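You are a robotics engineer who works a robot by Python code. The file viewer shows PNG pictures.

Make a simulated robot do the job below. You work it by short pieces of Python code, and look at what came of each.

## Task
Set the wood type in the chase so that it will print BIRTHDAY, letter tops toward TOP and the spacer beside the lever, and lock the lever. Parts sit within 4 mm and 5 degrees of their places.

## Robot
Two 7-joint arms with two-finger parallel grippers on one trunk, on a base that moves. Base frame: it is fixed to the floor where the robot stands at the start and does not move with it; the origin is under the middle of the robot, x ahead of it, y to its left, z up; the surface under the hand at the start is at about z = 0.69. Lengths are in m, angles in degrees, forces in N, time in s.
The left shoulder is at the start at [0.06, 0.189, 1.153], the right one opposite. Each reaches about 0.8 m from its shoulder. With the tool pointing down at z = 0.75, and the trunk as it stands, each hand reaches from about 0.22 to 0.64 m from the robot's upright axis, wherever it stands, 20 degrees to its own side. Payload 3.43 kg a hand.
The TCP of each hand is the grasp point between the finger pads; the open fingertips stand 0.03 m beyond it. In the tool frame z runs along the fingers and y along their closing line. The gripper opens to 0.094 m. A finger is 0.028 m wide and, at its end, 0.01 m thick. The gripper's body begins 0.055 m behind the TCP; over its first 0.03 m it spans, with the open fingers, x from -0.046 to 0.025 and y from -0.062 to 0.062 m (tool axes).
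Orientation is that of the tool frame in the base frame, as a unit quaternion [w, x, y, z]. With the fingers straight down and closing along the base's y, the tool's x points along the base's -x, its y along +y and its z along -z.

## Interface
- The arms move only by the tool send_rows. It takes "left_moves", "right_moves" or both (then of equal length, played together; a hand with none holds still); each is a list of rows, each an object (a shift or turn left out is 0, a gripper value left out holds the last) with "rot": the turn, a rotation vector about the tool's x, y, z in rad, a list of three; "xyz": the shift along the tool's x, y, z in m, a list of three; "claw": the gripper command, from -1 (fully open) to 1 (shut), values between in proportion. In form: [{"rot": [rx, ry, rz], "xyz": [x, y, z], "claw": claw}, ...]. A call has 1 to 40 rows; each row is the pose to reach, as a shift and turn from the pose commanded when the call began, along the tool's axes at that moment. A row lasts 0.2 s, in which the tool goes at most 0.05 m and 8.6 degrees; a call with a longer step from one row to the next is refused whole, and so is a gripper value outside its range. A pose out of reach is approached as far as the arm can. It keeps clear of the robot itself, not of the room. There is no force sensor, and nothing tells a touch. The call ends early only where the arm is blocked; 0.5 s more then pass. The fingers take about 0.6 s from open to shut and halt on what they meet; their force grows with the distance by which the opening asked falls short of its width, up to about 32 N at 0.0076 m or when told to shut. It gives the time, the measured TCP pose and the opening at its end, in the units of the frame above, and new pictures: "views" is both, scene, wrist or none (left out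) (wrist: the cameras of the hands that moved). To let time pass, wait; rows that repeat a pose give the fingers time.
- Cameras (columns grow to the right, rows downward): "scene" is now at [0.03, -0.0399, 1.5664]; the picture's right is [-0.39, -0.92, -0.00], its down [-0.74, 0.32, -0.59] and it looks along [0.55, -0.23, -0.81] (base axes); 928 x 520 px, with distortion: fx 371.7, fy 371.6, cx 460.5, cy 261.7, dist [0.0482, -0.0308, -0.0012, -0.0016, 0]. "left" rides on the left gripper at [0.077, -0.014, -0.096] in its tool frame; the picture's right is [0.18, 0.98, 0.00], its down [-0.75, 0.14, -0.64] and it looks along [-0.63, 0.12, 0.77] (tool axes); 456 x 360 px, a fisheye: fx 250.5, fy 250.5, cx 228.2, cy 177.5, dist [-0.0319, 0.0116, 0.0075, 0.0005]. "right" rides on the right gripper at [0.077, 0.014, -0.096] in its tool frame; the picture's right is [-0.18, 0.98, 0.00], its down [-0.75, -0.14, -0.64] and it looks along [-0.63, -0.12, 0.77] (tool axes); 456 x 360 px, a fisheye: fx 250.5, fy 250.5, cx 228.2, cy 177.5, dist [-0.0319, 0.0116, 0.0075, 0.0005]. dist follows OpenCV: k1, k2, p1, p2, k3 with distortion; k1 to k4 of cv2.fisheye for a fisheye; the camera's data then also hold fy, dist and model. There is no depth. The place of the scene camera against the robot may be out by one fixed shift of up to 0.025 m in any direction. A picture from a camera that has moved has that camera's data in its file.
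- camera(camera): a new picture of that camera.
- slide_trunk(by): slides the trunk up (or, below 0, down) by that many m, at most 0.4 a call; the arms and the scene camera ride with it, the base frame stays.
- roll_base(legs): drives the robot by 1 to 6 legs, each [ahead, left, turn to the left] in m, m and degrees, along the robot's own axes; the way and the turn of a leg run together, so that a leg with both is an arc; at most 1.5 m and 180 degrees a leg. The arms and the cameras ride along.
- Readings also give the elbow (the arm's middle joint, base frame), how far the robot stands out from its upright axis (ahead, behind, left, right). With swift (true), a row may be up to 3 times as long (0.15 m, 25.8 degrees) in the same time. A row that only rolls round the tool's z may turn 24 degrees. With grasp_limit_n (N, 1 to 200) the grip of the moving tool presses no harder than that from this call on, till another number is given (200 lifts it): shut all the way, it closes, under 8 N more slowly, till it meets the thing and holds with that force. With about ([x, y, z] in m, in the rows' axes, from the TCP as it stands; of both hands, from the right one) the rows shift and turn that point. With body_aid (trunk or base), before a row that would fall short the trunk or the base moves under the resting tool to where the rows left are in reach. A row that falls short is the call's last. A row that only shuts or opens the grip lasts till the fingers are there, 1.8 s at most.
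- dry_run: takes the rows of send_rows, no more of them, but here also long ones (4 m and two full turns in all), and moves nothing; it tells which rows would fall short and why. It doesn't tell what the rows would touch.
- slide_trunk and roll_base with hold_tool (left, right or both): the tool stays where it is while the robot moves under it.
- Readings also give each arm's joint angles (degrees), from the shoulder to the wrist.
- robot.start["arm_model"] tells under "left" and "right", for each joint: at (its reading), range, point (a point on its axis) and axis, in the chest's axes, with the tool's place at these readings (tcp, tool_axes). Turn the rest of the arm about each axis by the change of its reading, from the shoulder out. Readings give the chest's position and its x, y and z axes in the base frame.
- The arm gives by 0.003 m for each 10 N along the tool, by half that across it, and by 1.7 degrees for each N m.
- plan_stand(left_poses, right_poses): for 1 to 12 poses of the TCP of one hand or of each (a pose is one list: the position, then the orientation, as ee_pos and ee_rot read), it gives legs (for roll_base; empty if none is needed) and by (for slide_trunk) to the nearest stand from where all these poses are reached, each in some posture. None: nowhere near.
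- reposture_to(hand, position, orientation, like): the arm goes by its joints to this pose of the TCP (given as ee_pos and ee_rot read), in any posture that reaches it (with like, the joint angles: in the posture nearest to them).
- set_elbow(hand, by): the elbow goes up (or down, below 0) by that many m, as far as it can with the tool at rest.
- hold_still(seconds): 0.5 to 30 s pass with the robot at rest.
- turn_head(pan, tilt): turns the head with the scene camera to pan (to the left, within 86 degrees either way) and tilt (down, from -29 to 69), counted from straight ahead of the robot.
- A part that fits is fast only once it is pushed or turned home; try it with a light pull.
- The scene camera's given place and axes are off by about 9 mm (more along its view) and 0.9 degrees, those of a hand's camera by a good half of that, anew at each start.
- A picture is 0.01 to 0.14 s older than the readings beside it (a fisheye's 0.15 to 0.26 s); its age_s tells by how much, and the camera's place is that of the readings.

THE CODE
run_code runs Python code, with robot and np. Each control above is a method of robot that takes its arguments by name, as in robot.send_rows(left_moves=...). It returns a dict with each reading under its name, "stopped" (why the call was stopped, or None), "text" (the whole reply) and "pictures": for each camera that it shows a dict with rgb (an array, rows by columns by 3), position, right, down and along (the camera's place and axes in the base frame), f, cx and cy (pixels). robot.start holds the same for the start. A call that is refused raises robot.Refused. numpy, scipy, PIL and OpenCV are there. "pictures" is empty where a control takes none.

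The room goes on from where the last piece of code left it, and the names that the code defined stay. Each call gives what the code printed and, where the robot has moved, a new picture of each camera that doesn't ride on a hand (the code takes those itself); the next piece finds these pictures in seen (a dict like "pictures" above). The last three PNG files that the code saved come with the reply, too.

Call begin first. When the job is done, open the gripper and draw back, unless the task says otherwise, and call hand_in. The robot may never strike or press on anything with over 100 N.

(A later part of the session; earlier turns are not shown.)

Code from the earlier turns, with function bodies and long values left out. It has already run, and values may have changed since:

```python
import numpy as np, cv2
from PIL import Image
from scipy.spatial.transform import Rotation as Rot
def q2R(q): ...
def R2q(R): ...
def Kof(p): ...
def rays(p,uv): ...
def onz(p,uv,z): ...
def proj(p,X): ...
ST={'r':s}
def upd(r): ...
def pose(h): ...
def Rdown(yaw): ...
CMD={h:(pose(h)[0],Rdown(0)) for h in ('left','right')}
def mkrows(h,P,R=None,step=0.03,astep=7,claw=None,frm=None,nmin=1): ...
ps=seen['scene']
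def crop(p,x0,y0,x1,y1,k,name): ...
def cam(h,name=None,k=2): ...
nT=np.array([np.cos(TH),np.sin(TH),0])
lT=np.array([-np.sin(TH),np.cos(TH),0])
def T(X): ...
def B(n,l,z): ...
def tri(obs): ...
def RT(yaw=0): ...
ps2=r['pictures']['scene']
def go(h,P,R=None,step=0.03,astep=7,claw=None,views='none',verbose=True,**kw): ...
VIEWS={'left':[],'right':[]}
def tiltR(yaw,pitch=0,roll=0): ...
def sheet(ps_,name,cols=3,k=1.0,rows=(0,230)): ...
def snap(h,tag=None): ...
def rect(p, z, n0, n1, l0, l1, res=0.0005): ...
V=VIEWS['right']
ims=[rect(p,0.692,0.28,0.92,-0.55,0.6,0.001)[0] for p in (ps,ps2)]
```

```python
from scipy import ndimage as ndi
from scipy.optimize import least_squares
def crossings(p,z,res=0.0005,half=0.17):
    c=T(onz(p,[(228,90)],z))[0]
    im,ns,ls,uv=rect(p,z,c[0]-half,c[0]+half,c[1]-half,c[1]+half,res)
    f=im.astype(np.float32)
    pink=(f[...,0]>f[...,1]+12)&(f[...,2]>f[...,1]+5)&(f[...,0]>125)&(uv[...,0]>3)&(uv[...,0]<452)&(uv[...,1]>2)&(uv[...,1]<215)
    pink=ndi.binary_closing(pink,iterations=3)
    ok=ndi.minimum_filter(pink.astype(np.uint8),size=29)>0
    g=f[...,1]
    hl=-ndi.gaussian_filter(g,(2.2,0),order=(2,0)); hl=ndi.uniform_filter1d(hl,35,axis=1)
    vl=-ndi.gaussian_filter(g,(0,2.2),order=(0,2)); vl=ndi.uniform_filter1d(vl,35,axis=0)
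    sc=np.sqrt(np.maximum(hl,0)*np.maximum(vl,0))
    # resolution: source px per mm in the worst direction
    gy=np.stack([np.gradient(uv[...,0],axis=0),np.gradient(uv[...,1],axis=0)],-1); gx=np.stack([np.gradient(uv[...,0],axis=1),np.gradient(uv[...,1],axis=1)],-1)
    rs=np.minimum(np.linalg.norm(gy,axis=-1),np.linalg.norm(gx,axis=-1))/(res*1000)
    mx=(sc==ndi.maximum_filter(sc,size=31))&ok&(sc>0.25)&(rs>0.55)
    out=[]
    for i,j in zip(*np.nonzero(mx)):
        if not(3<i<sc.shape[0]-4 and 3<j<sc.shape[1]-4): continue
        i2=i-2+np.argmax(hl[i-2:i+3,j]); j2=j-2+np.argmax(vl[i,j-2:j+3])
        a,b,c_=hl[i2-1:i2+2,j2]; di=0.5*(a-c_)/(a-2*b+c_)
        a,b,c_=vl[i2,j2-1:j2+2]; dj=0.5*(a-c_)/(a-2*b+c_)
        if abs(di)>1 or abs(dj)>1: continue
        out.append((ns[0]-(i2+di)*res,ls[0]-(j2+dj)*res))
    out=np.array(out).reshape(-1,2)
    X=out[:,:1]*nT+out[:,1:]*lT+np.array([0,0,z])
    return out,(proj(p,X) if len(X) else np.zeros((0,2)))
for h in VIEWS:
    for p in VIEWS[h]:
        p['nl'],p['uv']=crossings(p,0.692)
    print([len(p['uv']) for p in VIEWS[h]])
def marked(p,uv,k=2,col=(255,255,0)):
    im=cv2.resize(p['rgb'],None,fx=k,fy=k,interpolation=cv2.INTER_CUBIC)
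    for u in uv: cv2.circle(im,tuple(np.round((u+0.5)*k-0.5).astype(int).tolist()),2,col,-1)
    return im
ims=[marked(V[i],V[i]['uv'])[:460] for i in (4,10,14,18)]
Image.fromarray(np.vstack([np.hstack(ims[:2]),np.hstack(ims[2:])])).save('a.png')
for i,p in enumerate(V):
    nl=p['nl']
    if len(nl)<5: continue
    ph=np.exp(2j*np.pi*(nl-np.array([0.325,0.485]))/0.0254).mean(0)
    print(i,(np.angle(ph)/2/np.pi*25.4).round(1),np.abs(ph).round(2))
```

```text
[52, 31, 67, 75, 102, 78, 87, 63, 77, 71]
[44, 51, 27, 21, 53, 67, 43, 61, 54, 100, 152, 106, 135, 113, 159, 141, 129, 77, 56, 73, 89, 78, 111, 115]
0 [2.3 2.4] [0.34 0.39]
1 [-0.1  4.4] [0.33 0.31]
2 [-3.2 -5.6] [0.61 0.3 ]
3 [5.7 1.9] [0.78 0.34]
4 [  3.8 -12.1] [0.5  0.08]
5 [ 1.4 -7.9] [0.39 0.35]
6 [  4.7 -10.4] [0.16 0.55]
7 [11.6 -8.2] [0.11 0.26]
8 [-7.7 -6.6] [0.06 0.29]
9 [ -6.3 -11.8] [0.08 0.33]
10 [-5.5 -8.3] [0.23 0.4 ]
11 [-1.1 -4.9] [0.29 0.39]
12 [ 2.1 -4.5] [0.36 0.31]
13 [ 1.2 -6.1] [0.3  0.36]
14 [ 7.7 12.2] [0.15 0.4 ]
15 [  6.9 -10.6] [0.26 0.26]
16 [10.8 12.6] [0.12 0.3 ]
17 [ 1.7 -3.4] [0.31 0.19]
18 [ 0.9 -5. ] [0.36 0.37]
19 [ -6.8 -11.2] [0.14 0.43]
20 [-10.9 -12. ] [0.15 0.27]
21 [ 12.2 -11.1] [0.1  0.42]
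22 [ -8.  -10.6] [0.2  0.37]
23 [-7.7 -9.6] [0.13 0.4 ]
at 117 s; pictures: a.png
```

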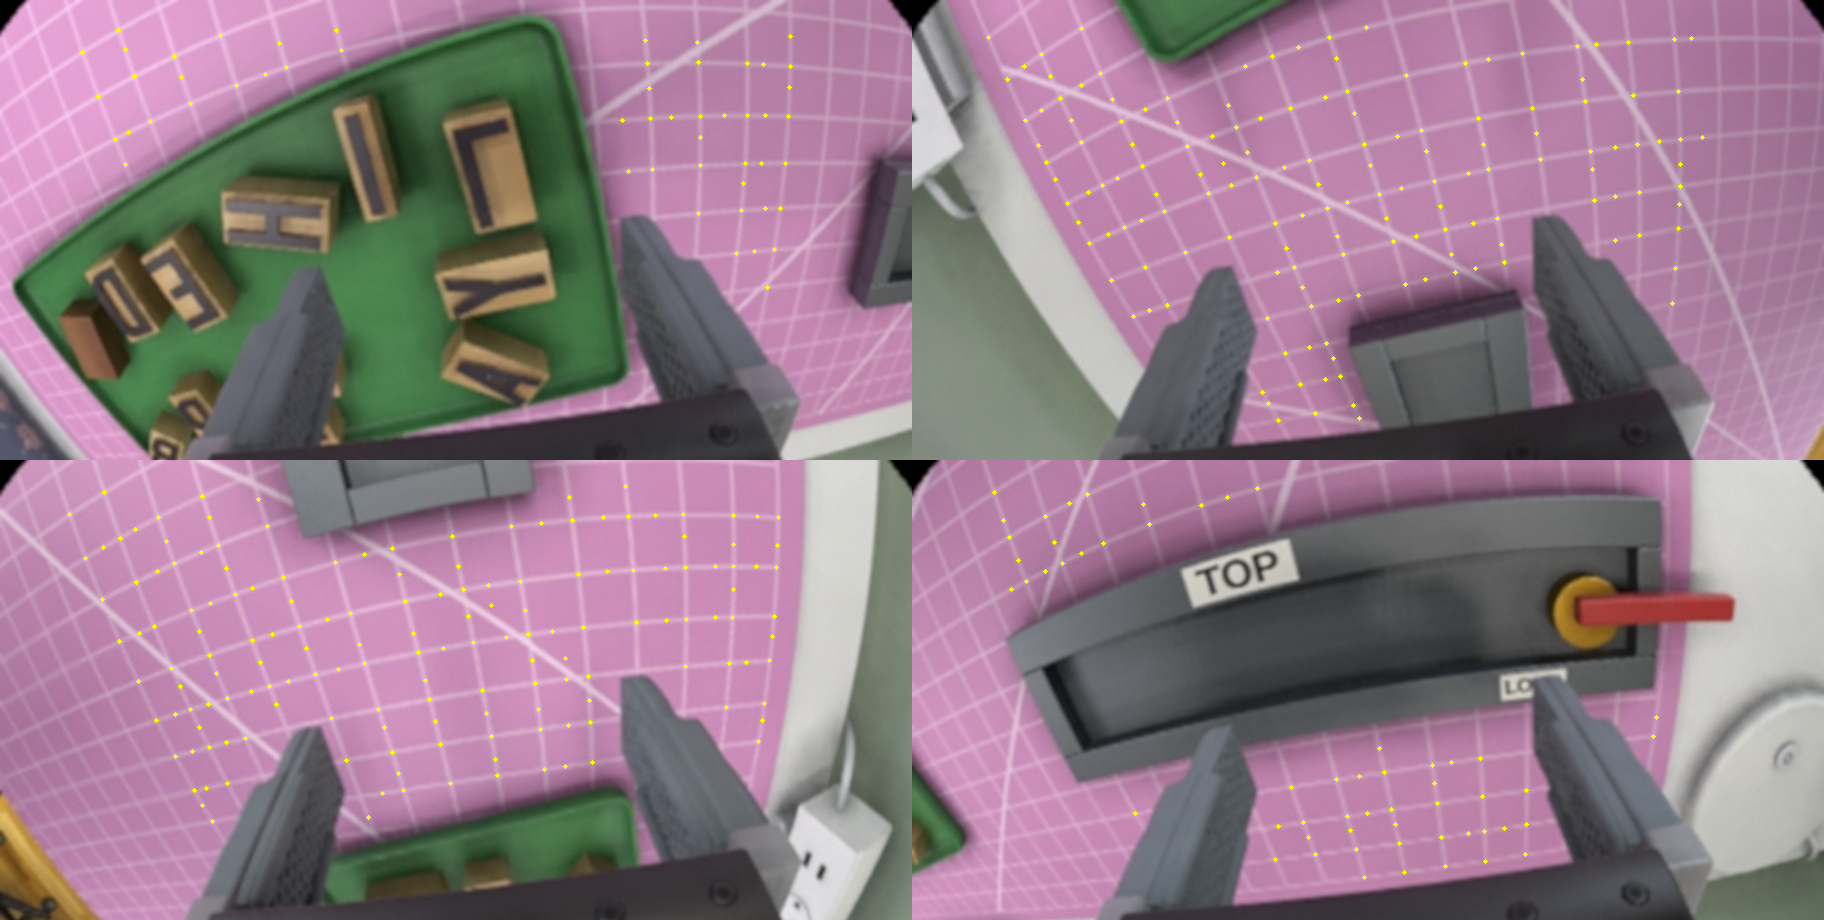

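```python
def crossings(p,z,res=0.0005,half=0.19,thr=0.7):
    c=T(onz(p,[(228,90)],z))[0]
    im,ns,ls,uv=rect(p,z,c[0]-half,c[0]+half,c[1]-half,c[1]+half,res)
    f=im.astype(np.float32)
    pink=(f[...,0]>f[...,1]+12)&(f[...,2]>f[...,1]+5)&(f[...,0]>125)&(uv[...,0]>3)&(uv[...,0]<452)&(uv[...,1]>2)&(uv[...,1]<215)
    pink=ndi.binary_closing(pink,iterations=3)
    ok=ndi.minimum_filter(pink.astype(np.uint8),size=25)>0
    g=f[...,1]
    hl=-ndi.gaussian_filter(g,(2.2,0),order=(2,0),truncate=6); hl=ndi.uniform_filter1d(hl,29,axis=1)
    vl=-ndi.gaussian_filter(g,(0,2.2),order=(0,2),truncate=6); vl=ndi.uniform_filter1d(vl,29,axis=0)
    sc=np.minimum(hl,vl)
    gy=np.stack([np.gradient(uv[...,0],axis=0),np.gradient(uv[...,1],axis=0)],-1); gx=np.stack([np.gradient(uv[...,0],axis=1),np.gradient(uv[...,1],axis=1)],-1)
    rs=np.minimum(np.linalg.norm(gy,axis=-1),np.linalg.norm(gx,axis=-1))/(res*1000)
    mx=(sc==ndi.maximum_filter(sc,size=41))&ok&(sc>thr)&(rs>0.5)
    out=[]
    for i,j in zip(*np.nonzero(mx)):
        if not(4<i<sc.shape[0]-5 and 4<j<sc.shape[1]-5): continue
        i2=i-3+np.argmax(hl[i-3:i+4,j]); j2=j-3+np.argmax(vl[i,j-3:j+4])
        a,b,c_=hl[i2-1:i2+2,j2]; di=0.5*(a-c_)/(a-2*b+c_)
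        a,b,c_=vl[i2,j2-1:j2+2]; dj=0.5*(a-c_)/(a-2*b+c_)
        if abs(di)>1 or abs(dj)>1: continue
        out.append((ns[0]-(i2+di)*res,ls[0]-(j2+dj)*res))
    out=np.array(out).reshape(-1,2)
    X=out[:,:1]*nT+out[:,1:]*lT+np.array([0,0,z])
    return out,(proj(p,X) if len(X) else np.zeros((0,2)))
for h in VIEWS:
    for p in VIEWS[h]:
        p['nl'],p['uv']=crossings(p,0.692,thr=0.45)
    print([len(p['uv']) for p in VIEWS[h]])
ims=[marked(V[i],V[i]['uv'])[:460] for i in (4,10,14,18)]
Image.fromarray(np.vstack([np.hstack(ims[:2]),np.hstack(ims[2:])])).save('a.png')
from scipy.spatial import cKDTree
for i,p in enumerate(V):
    nl=p['nl']
    if len(nl)<5: continue
    d=cKDTree(nl).query(nl,2)[0][:,1]
    ph=np.exp(2j*np.pi*(nl-np.array([0.325,0.485]))/0.0254).mean(0)
    print(i,np.median(d).round(4),(np.angle(ph)/2/np.pi*25.4).round(1),np.abs(ph).round(2))
```

```text
[29, 19, 44, 45, 67, 46, 55, 42, 62, 44]
[36, 40, 19, 24, 35, 45, 35, 48, 41, 71, 90, 56, 73, 61, 84, 81, 74, 52, 38, 52, 55, 56, 72, 65]
0 0.0239 [2.3 3.1] [0.61 0.7 ]
1 0.0238 [0.9 5.4] [0.63 0.38]
2 0.0238 [-2.7 -4.1] [0.75 0.49]
3 0.0236 [5.1 7.1] [0.68 0.49]
4 0.0238 [ 4.6 11. ] [0.79 0.29]
5 0.0239 [ 1.6 -8.5] [0.74 0.64]
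6 0.024 [-11.9 -10.6] [0.1  0.78]
7 0.0239 [11.3 -7.4] [0.24 0.52]
8 0.0241 [ 2.4 -7.5] [0.14 0.66]
9 0.0237 [ -1.9 -11.4] [0.11 0.51]
10 0.0236 [-5.  -8.4] [0.3  0.67]
11 0.0234 [-0.4 -4.2] [0.6  0.69]
12 0.0238 [ 2.1 -4.5] [0.73 0.52]
13 0.0236 [ 0.1 -5.5] [0.66 0.68]
14 0.0235 [ 7.4 12.6] [0.27 0.74]
15 0.0237 [  8.3 -11.2] [0.28 0.64]
16 0.0236 [10.1 12.3] [0.11 0.51]
17 0.0237 [ 1.  -0.2] [0.53 0.37]
18 0.024 [ 0.9 -3.9] [0.42 0.47]
19 0.024 [ -4.6 -11.3] [0.12 0.83]
20 0.0239 [  9.1 -11.3] [0.08 0.73]
21 0.0237 [ 10.  -10.7] [0.16 0.67]
22 0.0237 [ -3.8 -10. ] [0.17 0.71]
23 0.0237 [-5.9 -9.8] [0.14 0.77]
at 117 s; pictures: a.png
```

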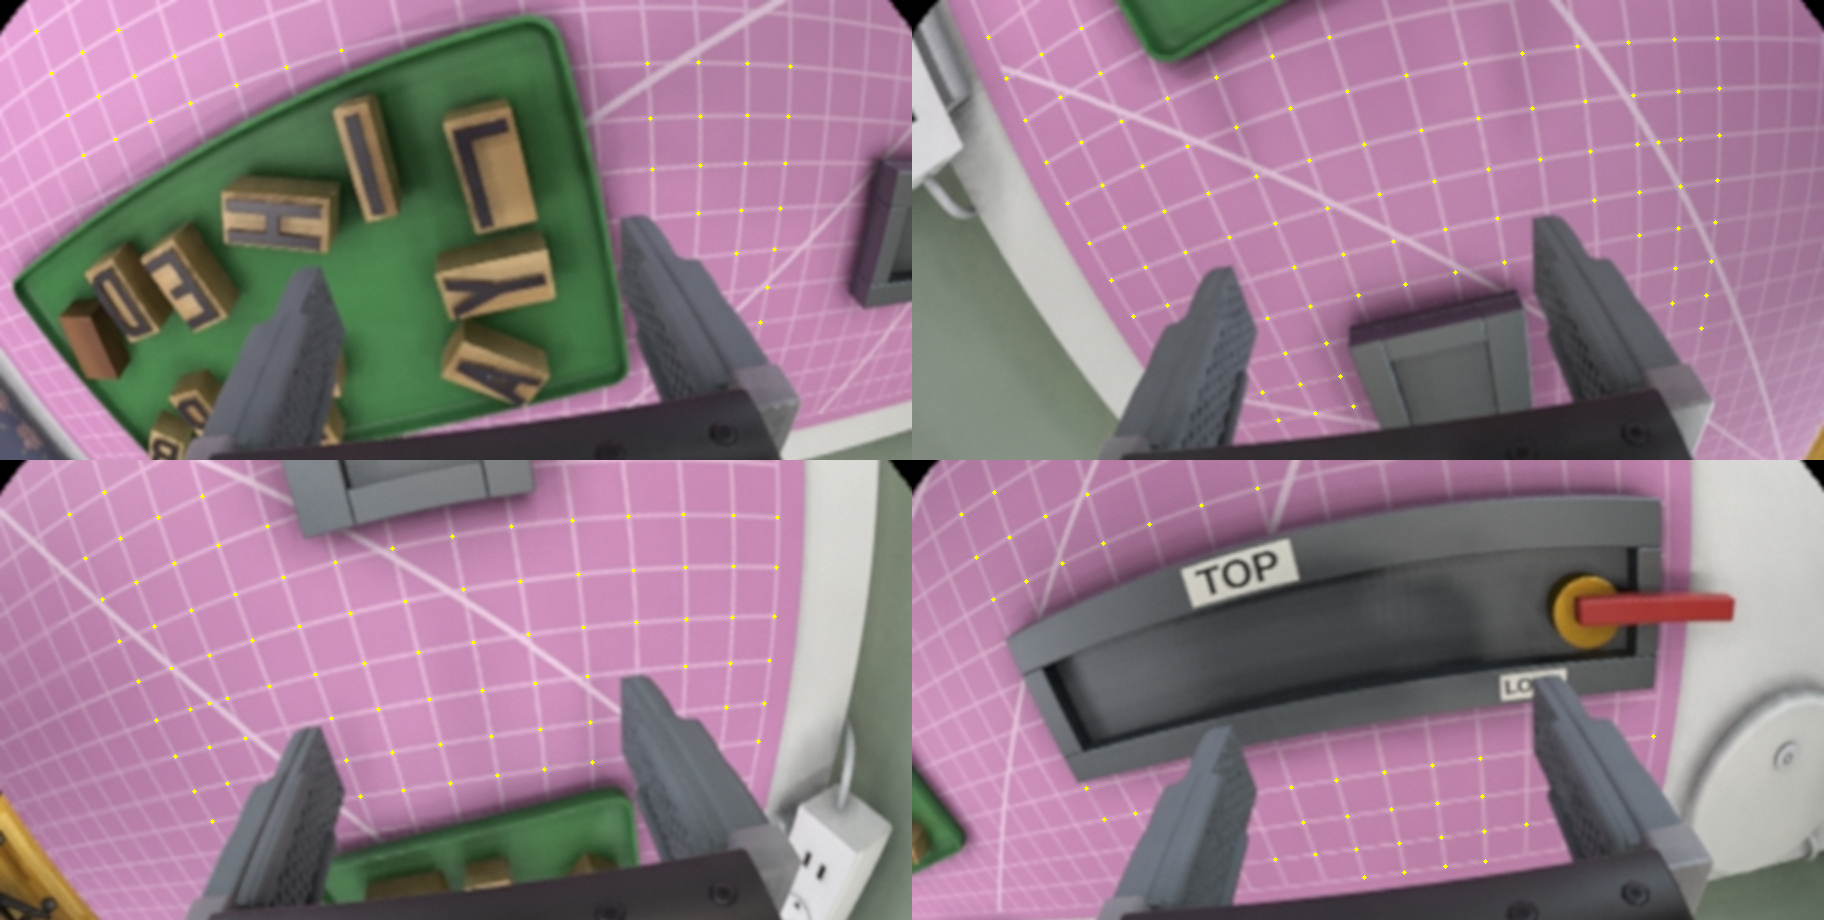

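```python
def nominal(h):
    ts=[];Rs=[]
    for p in VIEWS[h]:
        Rc=np.stack([p['right'],p['down'],p['along']],1)
        ts.append(p['R'].T@(p['position']-p['tcp'])); Rs.append(p['R'].T@Rc)
    return np.mean(ts,0),Rot.from_matrix(np.array(Rs)).mean().as_matrix()
NOM={h:nominal(h) for h in VIEWS}
print(NOM)
def norm_rays(p,uv):
    q=dict(p); q['right'],q['down'],q['along']=np.eye(3); return rays(q,uv)
def campose(p): 
    Rc=np.stack([p['right'],p['down'],p['along']],1); U,_,Vt=np.linalg.svd(Rc); return np.array(p['position']),U@Vt
def tool_from(p,h):
    c,Rc=campose(p); t,Rn=NOM[h]; Rt=Rc@Rn.T; Pt=c-Rt@t
    Ps=[Pt,p['tcp']]; Rs=[Rt,p['R']]
    if 'tcp0' in p: Ps.append(p['tcp0']); Rs.append(p['R0'])
    return np.mean(Ps,0),Rot.from_matrix(np.array(Rs)).mean().as_matrix()
for h in VIEWS:
    for p in VIEWS[h]:
        p['d']=norm_rays(p,p['uv']); p['Pt'],p['Rt']=tool_from(p,h)
def gridcoords(x,p,h):
    t,Rn=NOM[h]
    c=p['Pt']+p['Rt']@(t+x[:3]); Rc=p['Rt']@Rn@Rot.from_rotvec(x[3:6]).as_matrix()
    d=p['d']@Rc.T; X=c+d*((x[6]-c[2])/d[:,2])[:,None]
    t_=T(X)[:,:2]-np.array([0.68,0.1]); a=x[10]
    t_=t_@np.array([[np.cos(a),-np.sin(a)],[np.sin(a),np.cos(a)]])
    return (t_-x[8:10])/x[7]
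def res(x,h='right'):
    g=np.vstack([gridcoords(x,p,h) for p in VIEWS[h]])
    return ((g-np.round(g))*25.4).ravel()
best=[]
for dx in (-0.005,0,0.005):
  for dy in (-0.005,0,0.005):
    for z in (0.68,0.685):
      for pit in (0.025,0.0254):
        x=np.array([dx,dy,0,0,0,0,z,pit,0,0,0.])
        g=np.vstack([gridcoords(x,p,'right') for p in V]); ph=np.exp(2j*np.pi*g).mean(0)
        x[8:10]=np.angle(ph)/2/np.pi*pit
        best.append((np.abs(ph).sum(),x))
best.sort(key=lambda a:-a[0])
sol=[]
for sc,x in best[:6]:
    o=least_squares(res,x,loss='cauchy',f_scale=2,x_scale=[1e-3]*3+[1e-2]*3+[1e-3,1e-4,1e-3,1e-3,1e-2],max_nfev=60)
    print(round(sc,2),round(o.cost),np.median(np.abs(o.fun)).round(2),o.x.round(4)); sol.append(o)
o=min(sol,key=lambda o:o.cost); xr=o.x
```

```text
{'left': (array([ 0.07613853, -0.01497931, -0.09521397]), array([[ 1.82998792e-01, -7.53407866e-01, -6.31575830e-01],
       [ 9.83113094e-01,  1.40049547e-01,  1.17791206e-01],
       [-2.92912421e-04, -6.42466117e-01,  7.66314036e-01]])), 'right': (array([ 0.07691616,  0.01409656, -0.09660548]), array([[-1.84306860e-01, -7.53902345e-01, -6.30604658e-01],
       [ 9.82868750e-01, -1.41338811e-01, -1.18289314e-01],
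       [ 4.96784483e-05, -6.41603144e-01,  7.67036768e-01]]))}
1.8 462 0.39 [ 0.0048 -0.0032 -0.0116 -0.0035 -0.0056 -0.0037  0.6939  0.0253  0.0026
 -0.0064 -0.0015]
1.75 462 0.39 [ 0.0048 -0.0032 -0.0116 -0.0035 -0.0056 -0.0037  0.6939  0.0253  0.0026
 -0.0064 -0.0015]
1.59 462 0.39 [ 0.0048 -0.0032 -0.0116 -0.0035 -0.0056 -0.0037  0.6939  0.0253  0.0026
 -0.0064 -0.0015]
1.56 462 0.39 [ 0.0048 -0.0032 -0.0116 -0.0035 -0.0056 -0.0037  0.6939  0.0253  0.0026
 -0.0064 -0.0015]
1.55 462 0.39 [ 0.0048 -0.0032 -0.0116 -0.0035 -0.0056 -0.0037  0.6939  0.0253  0.0026
 -0.0064 -0.0015]
1.55 462 0.39 [ 0.0048 -0.0032 -0.0116 -0.0035 -0.0056 -0.0037  0.6939  0.0253  0.0026
 -0.0064 -0.0015]
at 117 s; pictures: none, as the robot has not moved
```

```python
def gridpt(x,ij):
    a=x[10]; M=np.array([[np.cos(a),-np.sin(a)],[np.sin(a),np.cos(a)]])
    t_=(ij*x[7]+x[8:10])@M.T+np.array([0.68,0.1])
    return t_[:,:1]*nT+t_[:,1:]*lT+np.array([0,0,x[6]])
# left: first guess
def resl(y):
    x=xr.copy(); x[:6]=y; return res(x,'left')
cands=[]
for dx in (-0.005,0,0.005):
  for dy in (-0.005,0,0.005):
    for dz in (-0.008,0,0.008):
        y=np.array([dx,dy,dz,0,0,0]); cands.append((np.abs(resl(y)).mean(),y))
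cands.sort(key=lambda a:a[0])
ol=min([least_squares(resl,y,loss='cauchy',f_scale=2,x_scale=[1e-3]*3+[1e-2]*3) for _,y in cands[:4]],key=lambda o:o.cost)
print(ol.x.round(4),np.median(np.abs(ol.fun)))
xl=xr.copy(); xl[:6]=ol.x
ALL=[(p,'right') for p in VIEWS['right']]+[(p,'left') for p in VIEWS['left']]
for p,h in ALL:
    g=gridcoords(xr if h=='right' else xl,p,h); ij=np.round(g); e=(g-ij)*25.4; e-=np.median(e,0)
    p['in']=np.abs(e).max(1)<2.5; p['ij']=ij
def mkcam(p,c,Rc):
    q=dict(p); q['position']=c; q['right'],q['down'],q['along']=Rc.T; return q
def unpack(y):
    g=np.r_[np.zeros(6),y[12:17]]; return {'right':y[:6],'left':y[6:12]},g,y[17:].reshape(-1,6)
def bres(y):
    he,g,dv=unpack(y); out=[]
    for (p,h),d in zip(ALL,dv):
        t,Rn=NOM[h]; Rt=Rot.from_rotvec(d[3:]).as_matrix()@p['Rt']; Pt=p['Pt']+d[:3]
        q=mkcam(p,Pt+Rt@(t+he[h][:3]),Rt@Rn@Rot.from_rotvec(he[h][3:]).as_matrix())
        out.append(((proj(q,gridpt(g,p['ij'][p['in']]))-p['uv'][p['in']])/0.25).ravel())
        out.append(d[:3]/0.0005); out.append(d[3:]/0.0015)
    return np.concatenate(out)
y0=np.r_[xr[:6],xl[:6],xr[6:],np.zeros(6*len(ALL))]
ob=least_squares(bres,y0,loss='soft_l1',f_scale=1.5,x_scale=1e-3,max_nfev=30)
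he,G,dv=unpack(ob.x)
cov=np.linalg.inv(ob.jac.T@ob.jac); sd=np.sqrt(np.diag(cov))
print(ob.x[:17].round(5)); print(sd[:17].round(5)); print(np.median(np.abs(ob.fun))*0.25)
for (p,h),d in zip(ALL,dv): print(h,(T(d[:3])[0]*1000).round(1),np.degrees(T(d[3:])[0]).round(2),p['in'].sum())
```

```text
[ 0.0011  0.0035 -0.0082  0.0008  0.0021 -0.0092] 0.4240291135090496
[ 0.00432 -0.00312 -0.01236 -0.00218 -0.00666 -0.00329  0.00126  0.00266
 -0.00885 -0.00125  0.00437 -0.00826  0.69451  0.02526  0.00283 -0.00641
 -0.00241]
[1.70e-04 1.70e-04 1.04e-03 4.60e-04 5.20e-04 5.40e-04 2.30e-04 2.40e-04
 1.05e-03 7.30e-04 7.00e-04 6.60e-04 1.03e-03 1.00e-05 1.30e-04 1.30e-04
 5.00e-04]
0.12227316148602085
right [ 0.3  0.4 -0.4] [0.03 0.05 0.01] 36
right [ 0.  -0.3  0.2] [ 0.04  0.07 -0.1 ] 40
right [ 0.2 -0.3  0.6] [ 0.06 -0.01  0.04] 19
right [0.1 0.4 0.3] [ 0.02  0.06 -0.01] 23
right [0.6 0.8 0.9] [0.07 0.02 0.14] 35
right [-0.4 -0.1  0. ] [ 0.02  0.02 -0.02] 45
right [-1.6 -0.3 -0.6] [-0.02  0.05 -0.05] 35
right [ 0.1 -0.6  0.2] [-0.1  -0.03 -0.03] 48
right [-0.7  0.  -0.4] [ 0.04  0.04 -0.03] 41
right [-0.8 -0.2 -0.2] [ 0.17 -0.16 -0.08] 71
right [ 0.3 -1.  -0.2] [ 0.07 -0.08 -0.07] 89
right [ 0.3 -0.3  0.6] [-0.02  0.08  0.07] 55
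right [ 0.5 -0.4 -0.3] [-0.03  0.1  -0.02] 73
right [0.5 0.4 0.3] [0.08 0.05 0.07] 61
right [0.8 0.3 0.2] [-0.11 -0.03  0.07] 83
right [ 0.9  0.5 -0.3] [-0.07  0.01  0.02] 81
right [-0.6  0.9 -0.3] [-0.1   0.05  0.02] 73
right [-0.3 -0.6  0.6] [0.18 0.12 0.07] 52
right [0.1 0.1 0.2] [0.05 0.06 0.03] 38
right [ 0.2 -0.5 -0. ] [-0.01 -0.05 -0.03] 52
right [ 0.4  0.4 -0. ] [ 0.02 -0.04  0.  ] 55
right [ 0.4 -0.  -0.5] [ 0.03 -0.1   0.01] 56
right [-0.1 -0.5 -0.5] [-0.13 -0.01  0.03] 70
right [-0.   0.2 -0.2] [ 0.02 -0.06 -0.09] 65
left [-0.1  0.   0.4] [ 0.03 -0.02  0.03] 29
left [ 0.6 -0.8  0.2] [ 0.02 -0.01  0.01] 19
left [-0.6  0.4 -0.2] [ 0.06  0.05 -0.02] 44
left [-0.  -0.4 -0.4] [-0.02 -0.04 -0.03] 45
left [-0.4 -0.1 -0.4] [-0.06  0.01  0.02] 66
left [-0.2  0.1  0.2] [-0.04  0.07  0.08] 46
left [-0.5  0.4  0.1] [-0.03  0.03  0.02] 55
left [-0.   0.  -0.4] [ 0.02 -0.06 -0.02] 42
left [ 0.   0.1 -0.2] [ 0.09  0.02 -0.02] 62
left [-0.1  0.5  1. ] [ 0.    0.06 -0.06] 43
at 117 s; pictures: none, as the robot has not moved
```

```python
HE={h:(NOM[h][0]+he[h][:3],NOM[h][1]@Rot.from_rotvec(he[h][3:]).as_matrix()) for h in he}
for (p,h),d in zip(ALL,dv):
    Rt=Rot.from_rotvec(d[3:]).as_matrix()@p['Rt']; Pt=p['Pt']+d[:3]
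    p['Pv'],p['Rv']=Pt,Rt
    p['cal']=mkcam(p,Pt+Rt@HE[h][0],Rt@HE[h][1])
def toolcam(p): return mkcam(p,HE[p['h']][0],HE[p['h']][1])
def zoom(p,x0,y0,x1,y1,k,pts=None,lines=None,grid=10):
    im=cv2.resize(p['rgb'][y0:y1,x0:x1],None,fx=k,fy=k,interpolation=cv2.INTER_CUBIC).copy()
    f=lambda u:tuple(np.round(((np.array(u)-[x0,y0]+0.5)*k-0.5)*16).astype(int).tolist())
    if grid:
        for x in range((x0//grid+1)*grid,x1,grid):
            X=f((x,y0))[0]//16; cv2.line(im,(X,0),(X,6),(255,255,255),1); cv2.putText(im,str(x),(X-12,18),0,0.4,(255,255,255),1)
        for y in range((y0//grid+1)*grid,y1,grid):
            Y=f((x0,y))[1]//16; cv2.line(im,(0,Y),(6,Y),(255,255,255),1); cv2.putText(im,str(y),(8,Y+4),0,0.4,(255,255,255),1)
    if pts is not None:
        for u in pts: cv2.circle(im,f(u),40,(255,255,0),-1,cv2.LINE_AA,4)
    if lines is not None:
        for L in lines:
            for a,b in zip(L[:-1],L[1:]): cv2.line(im,f(a),f(b),(0,255,255),1,cv2.LINE_AA,4)
    return im
p=V[14]; tc=toolcam(p)
pts=proj(tc,[[x,y,0.03] for x in (-0.014,0,0.014) for y in (-0.047,0.047)]+[[x,y,0.0] for x in (-0.014,0.014) for y in (-0.047,0.047)])
Image.fromarray(np.hstack([zoom(p,100,100,200,220,8,pts),zoom(p,290,100,390,220,8,pts)])).save('a.png')
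print(pts.round(1))
```

```text
[[174.1 163.8]
 [308.2 144. ]
 [167.8 147.6]
 [308.  126.1]
 [161.2 130.1]
 [307.4 106.7]
 [165.9 193.1]
 [320.5 171.8]
 [149.2 156.8]
 [322.2 130.4]]
at 117 s; pictures: a.png
```

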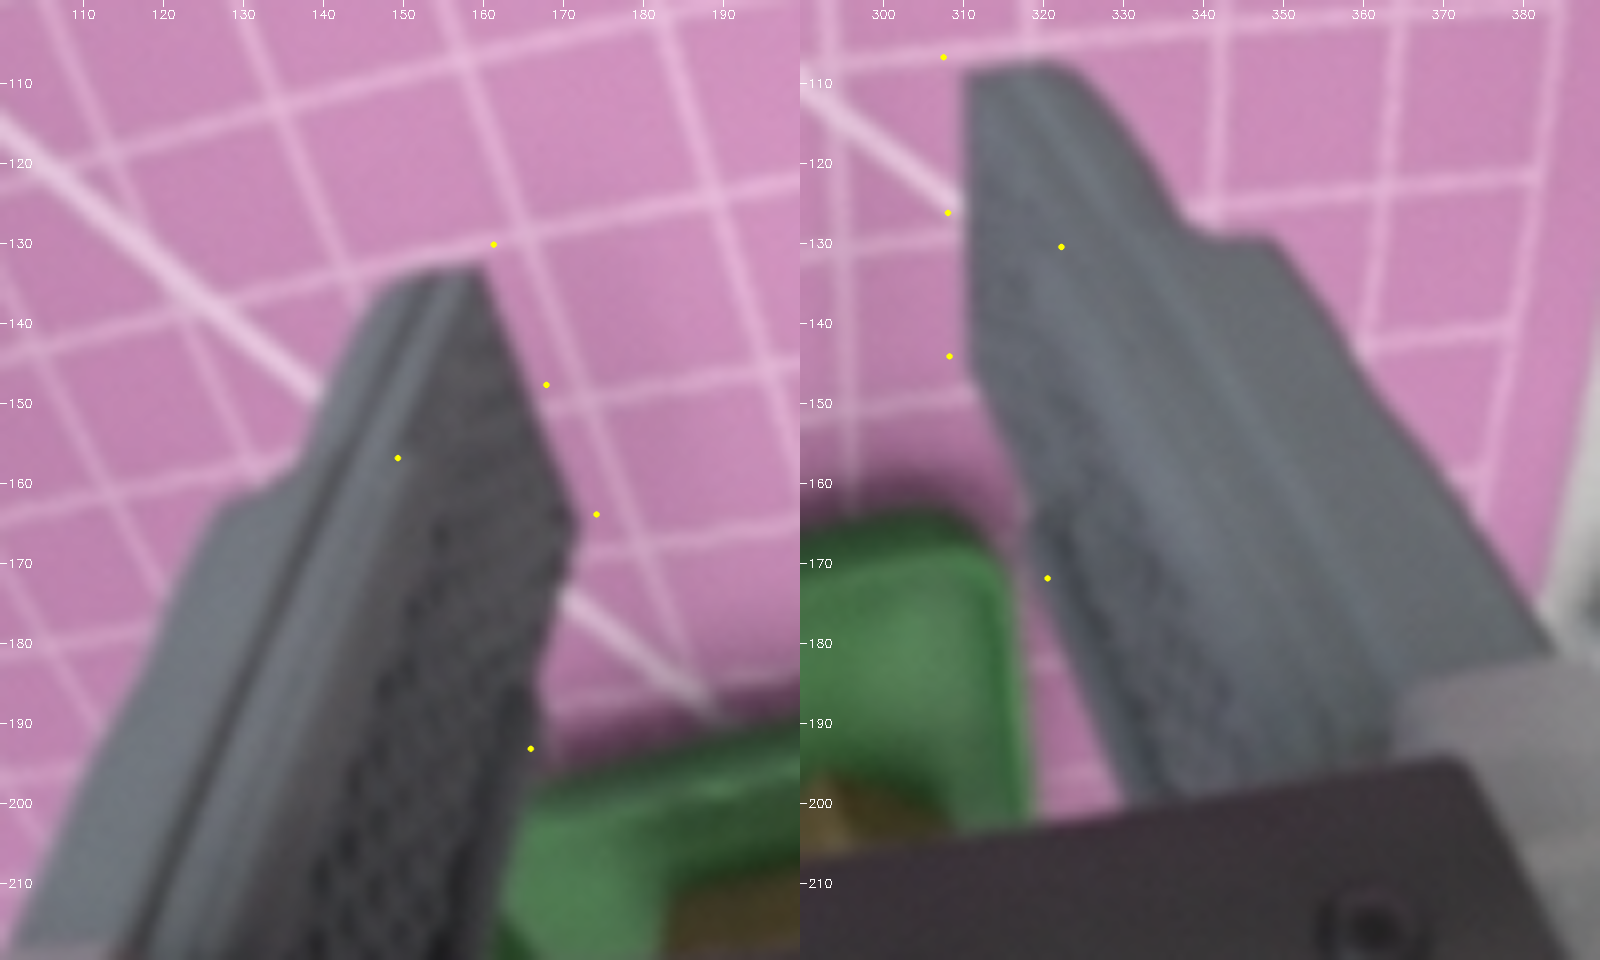

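```python
CMD['right']=(V[-1]['Pv'],V[-1]['Rv'])
go('right',B(0.66,0.09,0.80),RT(90))
def grip(h,w=None,claw=None,lim=None,n=1,verbose=True):
    if claw is None: claw=1-2*w/0.094
    a={h+'_moves':[{'claw':float(np.clip(claw,-1,1))}]*n}
    if lim is not None: a['grasp_limit_n']=lim
    r=upd(robot.send_rows(**a))
    if verbose: print('opening',r[h+'_opening'],r['stopped'])
    return r[h+'_opening']
FP=[]
for w in (0.06,0.03):
    grip('right',w); FP.append(snap('right','fing'))
Image.fromarray(np.hstack([zoom(FP[0],160,100,310,180,6),zoom(FP[1],160,100,310,180,6)])).save('a.png')
print([p['open'] for p in FP])
```

```text
right at T [0.6607 0.0906 0.8003] err mm [0.7 0.6 0.3] deg [-0.13 -0.19  0.09] open 0.0938
opening 0.0601 None
opening 0.03 None
[0.0601, 0.03]
at 121 s; pictures: scene, a.png
```

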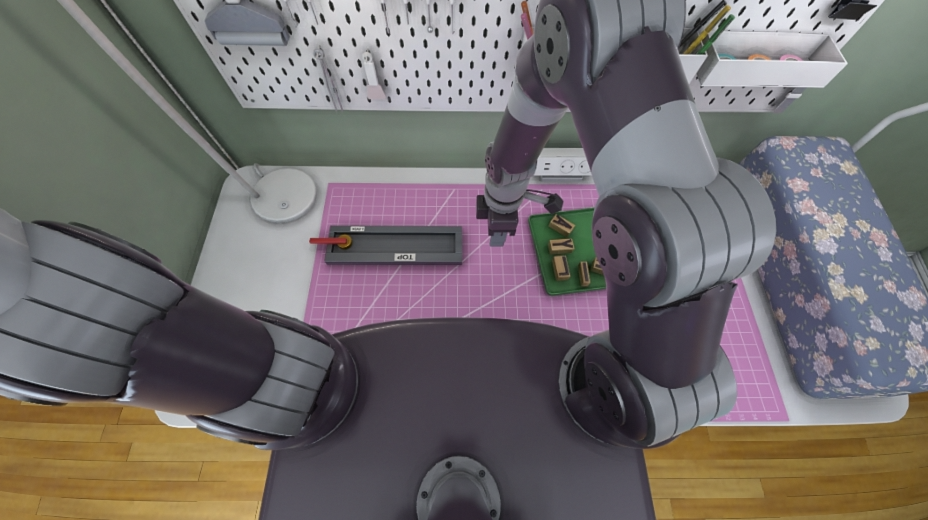

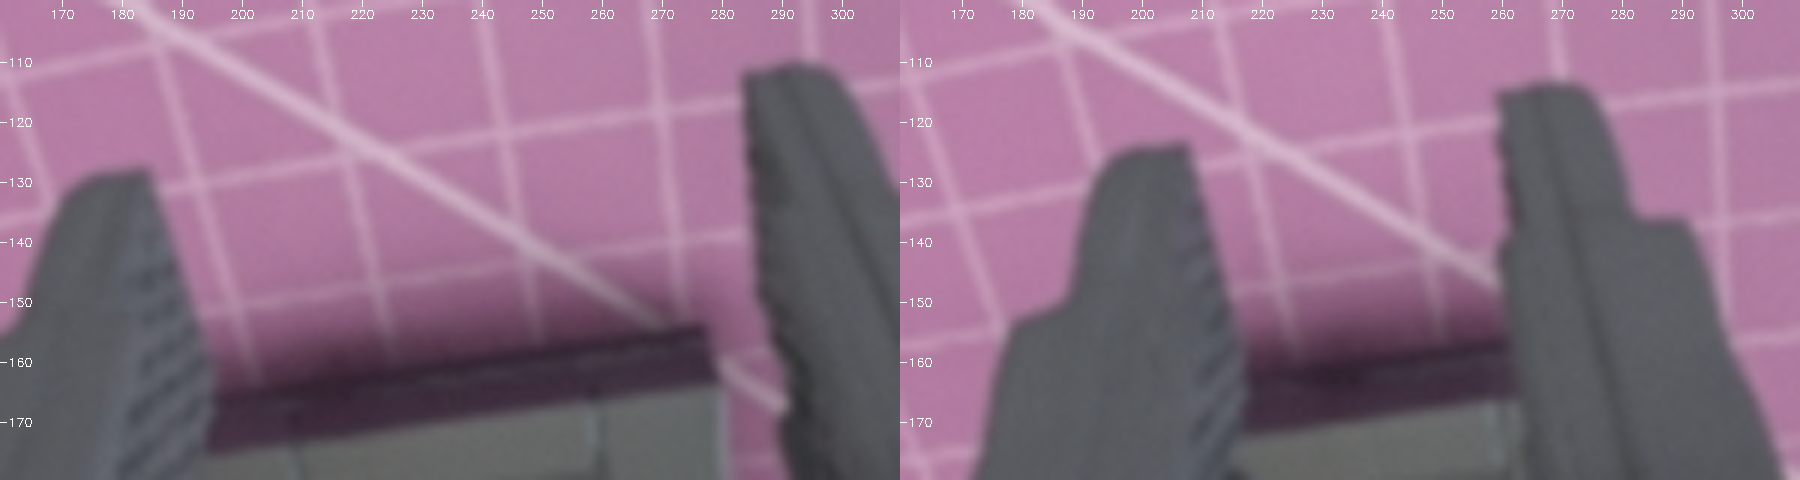

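```python
obs=[(0.0938,-1,(159.5,132.5)),(0.0938,1,(310,108.5)),(0.0601,-1,(184.7,127.3)),(0.0601,1,(283.3,111.7)),(0.030,-1,(207.7,123.3)),(0.030,1,(258.7,114.8))]
tc=toolcam(FP[0])
def f(x): return np.concatenate([proj(tc,[x[0],x[1]+s_*(w/2+x[3]),x[2]])[0]-np.array(u) for w,s_,u in obs])
o=least_squares(f,[0.014,0,0.03,0],x_scale=1e-3); print(o.x.round(4),o.fun.round(2))
for z in (0.03,0.028,0.026): print(z,onz(tc,[(172,165),(310.7,145.5),(195.3,163),(217.8,160)],z).round(4)[:,:2].tolist())
```

```text
[0.0141 0.0002 0.0268 0.0006] [ 0.16 -0.04 -0.    0.01 -0.31  0.15 -0.01 -0.07  0.14 -0.2   0.02  0.14]
0.03 [[-0.0147, -0.0488], [-0.0155, 0.0488], [-0.0162, -0.0318], [-0.0166, -0.0158]]
0.028 [[-0.0133, -0.048], [-0.0141, 0.0483], [-0.0148, -0.0312], [-0.0152, -0.0155]]
0.026 [[-0.012, -0.0471], [-0.0127, 0.0477], [-0.0134, -0.0306], [-0.0138, -0.0151]]
at 121 s; pictures: none, as the robot has not moved
```

```python
for h in HE: HE[h]=(HE[h][0]+np.array([0,0,0.0032]),HE[h][1])
G[6]-=0.0032; ZM=G[6]
def locate(p,thr=0.45,verbose=True):
    # refine the tool pose of a view on the mat's grid
    h=p['h']; Pt,Rt=tool_from(p,h); t,Rc=HE[h]
    q=mkcam(p,Pt+Rt@t,Rt@Rc)
    nl,uv=crossings(q,ZM,thr=thr)
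    d=np.zeros(6); n_in=0; rms=0
    if len(nl)>=4:
        a=G[10]; M=np.array([[np.cos(a),-np.sin(a)],[np.sin(a),np.cos(a)]])
        g=((nl-np.array([0.68,0.1]))@M-G[8:10])/G[7]; ij=np.round(g); e=(g-ij)*25.4; e-=np.median(e,0); ok=np.abs(e).max(1)<2.5
        X=gridpt(G,ij[ok]); u=uv[ok]; n_in=int(ok.sum())
        def f(d):
            R_=Rot.from_rotvec(d[3:]).as_matrix()@Rt
            return np.r_[((proj(mkcam(p,Pt+d[:3]+R_@t,R_@Rc),X)-u)/0.25).ravel(),d[:3]/0.0005,d[3:]/0.0015]
        o=least_squares(f,d,loss='soft_l1',f_scale=1.5,x_scale=1e-3); d=o.x; rms=np.median(np.abs(o.fun))*0.25
    p['Rv']=Rot.from_rotvec(d[3:]).as_matrix()@Rt; p['Pv']=Pt+d[:3]
    p['cal']=mkcam(p,p['Pv']+p['Rv']@t,p['Rv']@Rc)
    if verbose: print('located',T(p['Pv'])[0].round(4),'corr',(T(d[:3])[0]*1000).round(1),'n',n_in,'res',round(rms,2))
    return p
for h in VIEWS:
    for p in VIEWS[h]: locate(p,verbose=False)
VL=VIEWS['left']
def sweep(views,n0,n1,l0,l1,zs,res=0.0005):
    out=[]
    for z in zs:
        ims=[]
        for p in views:
            g=rect(p['cal'],z,n0,n1,l0,l1,res)[0].astype(np.float32).mean(2); g-=g.mean(); g/=g.std()+1e-6; ims.append(g)
        out.append(np.var(ims,axis=0).mean())
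    return zs[int(np.argmin(out))],np.min(out)
zs=np.arange(0.69,0.75,0.0005)
print('TOP',sweep([V[11],V[12],V[17],V[18],V[20],V[21],VL[0],VL[4]],0.625,0.655,0.26,0.32,zs))
print('LOCK',sweep([VL[0],VL[2],VL[3],VL[4],VL[5],VL[6],VL[9],V[19]],0.70,0.725,0.385,0.43,zs))
```

```text
TOP (np.float64(0.7124999999999975), np.float32(0.053133197))
LOCK (np.float64(0.7124999999999975), np.float32(0.051905565))
at 121 s; pictures: none, as the robot has not moved
```

```python
def rview(p,z,n0,n1,l0,l1,res=0.00025,tick=0.01,polys=None,gain=1.0):
    q=p.get('cal',p)
    im,ns,ls,uv=rect(q,z,n0,n1,l0,l1,res); im=np.clip(im.astype(np.float32)*gain,0,255).astype(np.uint8).copy()
    for l in np.arange(np.ceil(l0/tick),np.floor(l1/tick)+1)*tick:
        X=int(round((l1-l)/res)); cv2.line(im,(X,0),(X,7),(255,255,255),1); cv2.putText(im,'%d'%round(l*1000),(X-14,19),0,0.38,(255,255,0),1)
    for n in np.arange(np.ceil(n0/tick),np.floor(n1/tick)+1)*tick:
        Y=int(round((n1-n)/res)); cv2.line(im,(0,Y),(7,Y),(255,255,255),1); cv2.putText(im,'%d'%round(n*1000),(9,Y+4),0,0.38,(255,255,0),1)
    if polys is not None:
        for P in polys:
            P=np.array(P); pts=np.stack([(l1-P[:,1])/res,(n1-P[:,0])/res],1)
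            cv2.polylines(im,[np.round(pts*16).astype(np.int32)],True,(0,255,255),1,cv2.LINE_AA,4)
    return im
def save(im,name): Image.fromarray(im).save(name)
save(np.vstack([rview(p,0.712,0.62,0.735,0.15,0.51,gain=1.5) for p in (V[17],V[18],VL[0])]),'a.png')
save(np.vstack([np.hstack([rview(p,0.712,0.62,0.735,0.15,0.33,gain=1.5) for p in pp]) for pp in ((V[16],V[21]),(V[23],V[22]))]),'b.png')
save(np.vstack([np.hstack([rview(p,0.712,0.62,0.735,0.33,0.51,gain=1.5) for p in pp]) for pp in ((V[19],VL[3]),(VL[7],VL[1]))]),'c.png')
```

```text
at 121 s; pictures: a.png, b.png, c.png
```

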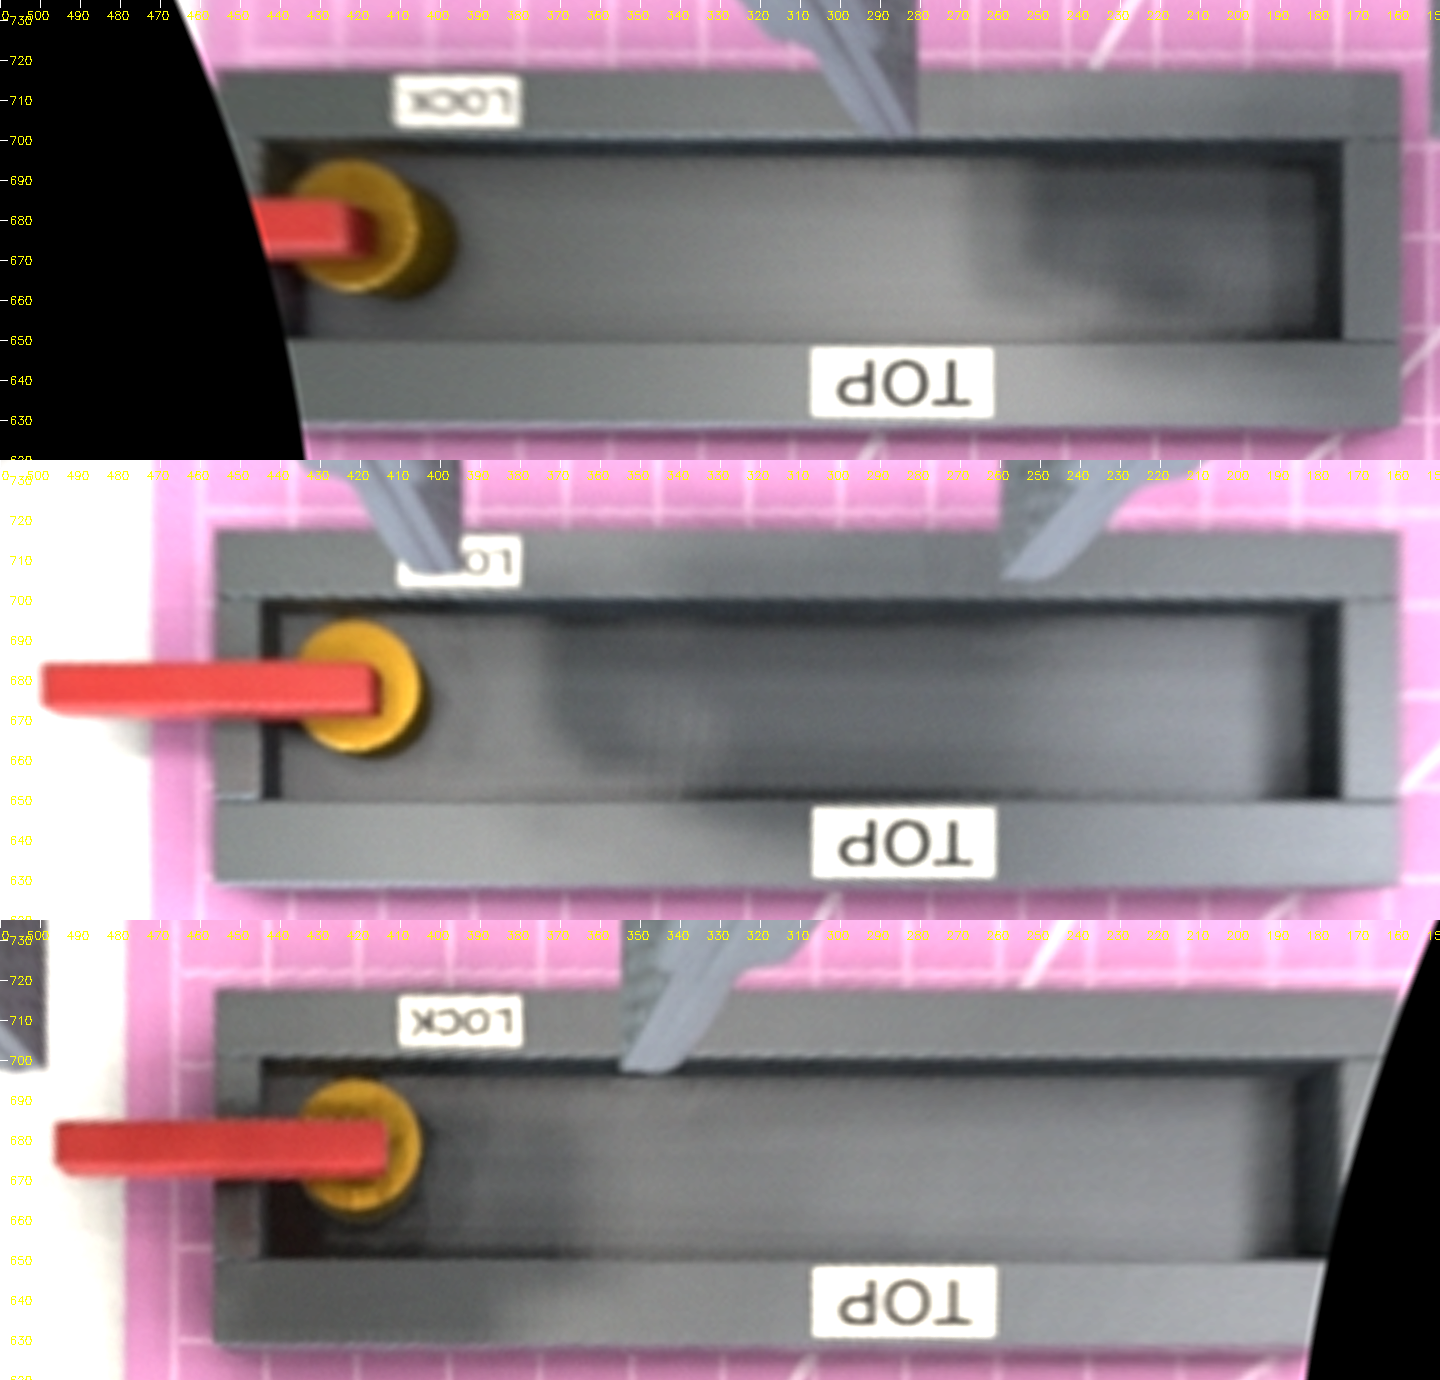

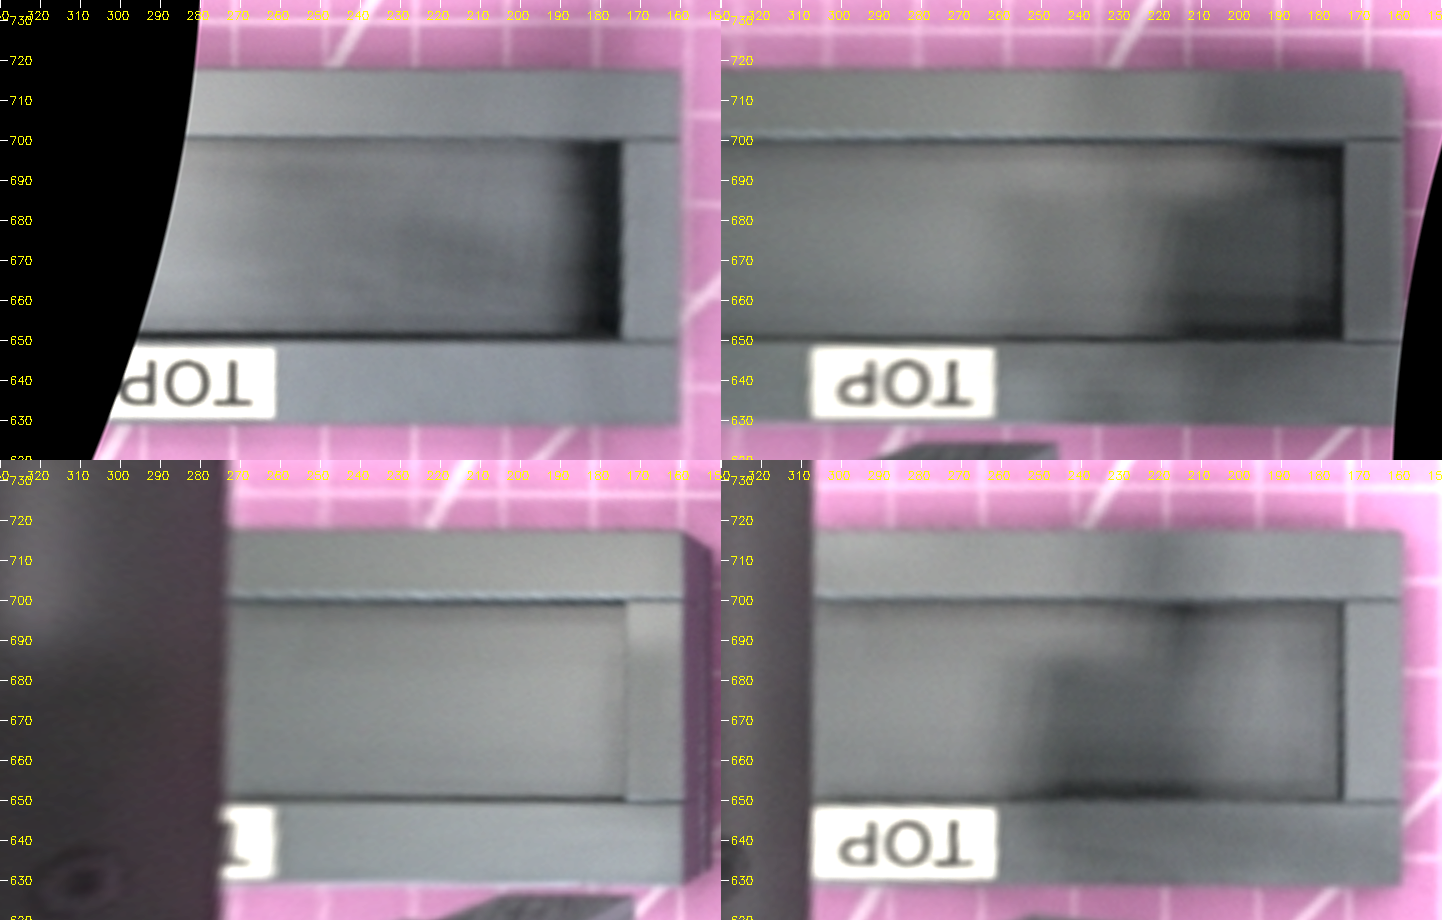

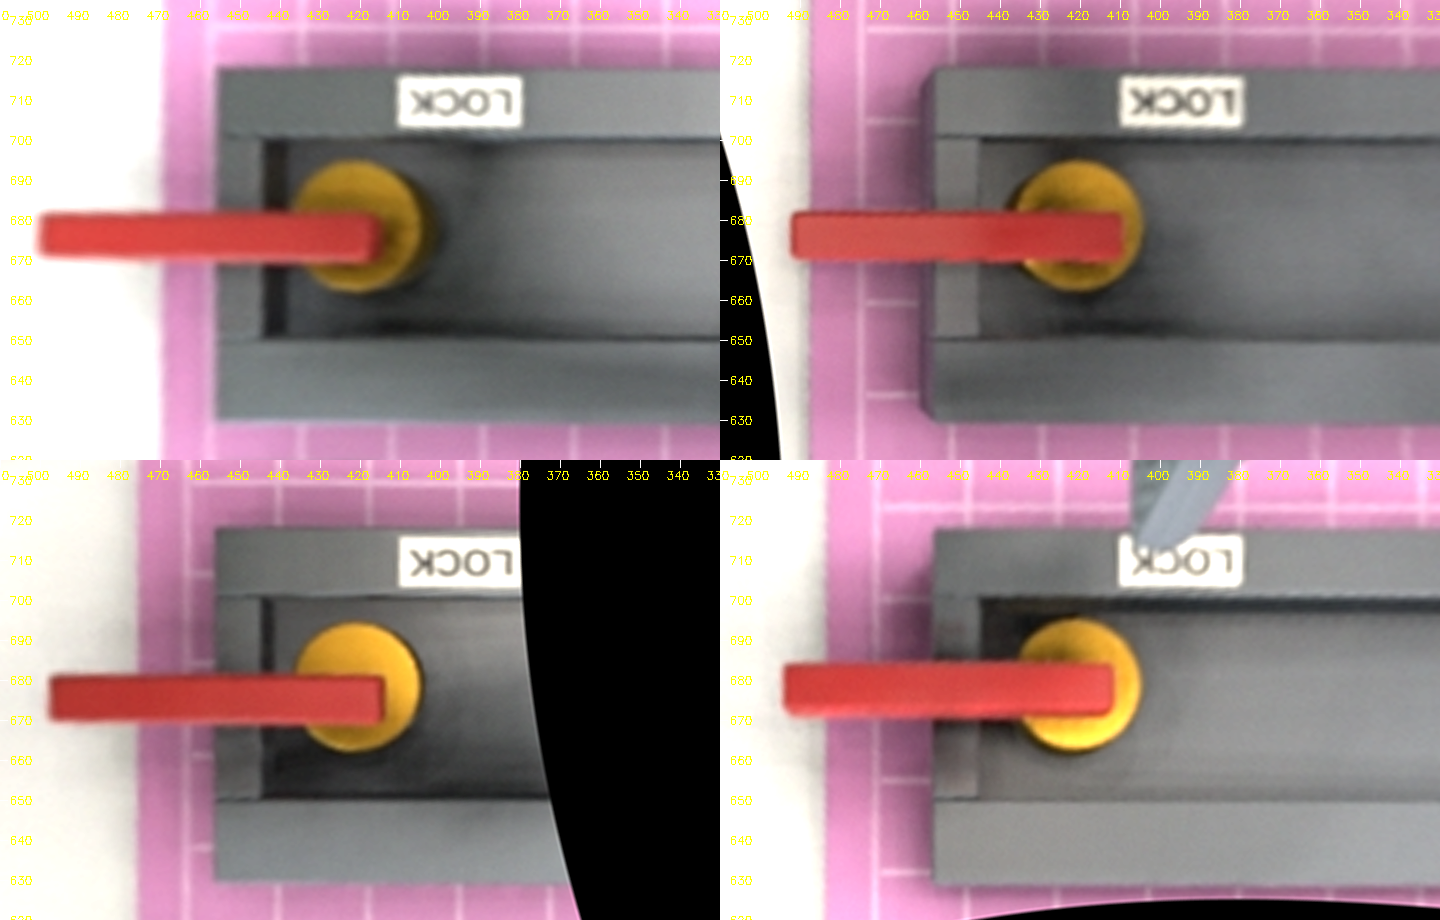

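```python
PC={'A':(0.722,-0.065),'Y':(0.668,-0.06),'L':(0.615,-0.055),'I':(0.60,-0.10),'H':(0.615,-0.145),'E':(0.635,-0.21),'D':(0.635,-0.255),'S':(0.655,-0.305),'R':(0.705,-0.175),'T':(0.75,-0.19),'P':(0.725,-0.248),'B':(0.755,-0.305)}
save(np.vstack([rview(p,0.72,0.56,0.80,-0.35,0.0,res=0.0004,tick=0.02,gain=1.2) for p in (V[0],V[2])]),'a.png')
save(np.vstack([rview(p,0.72,0.56,0.80,-0.35,0.0,res=0.0004,tick=0.02,gain=1.2) for p in (V[4],V[6])]),'b.png')
```

```text
at 121 s; pictures: a.png, b.png
```

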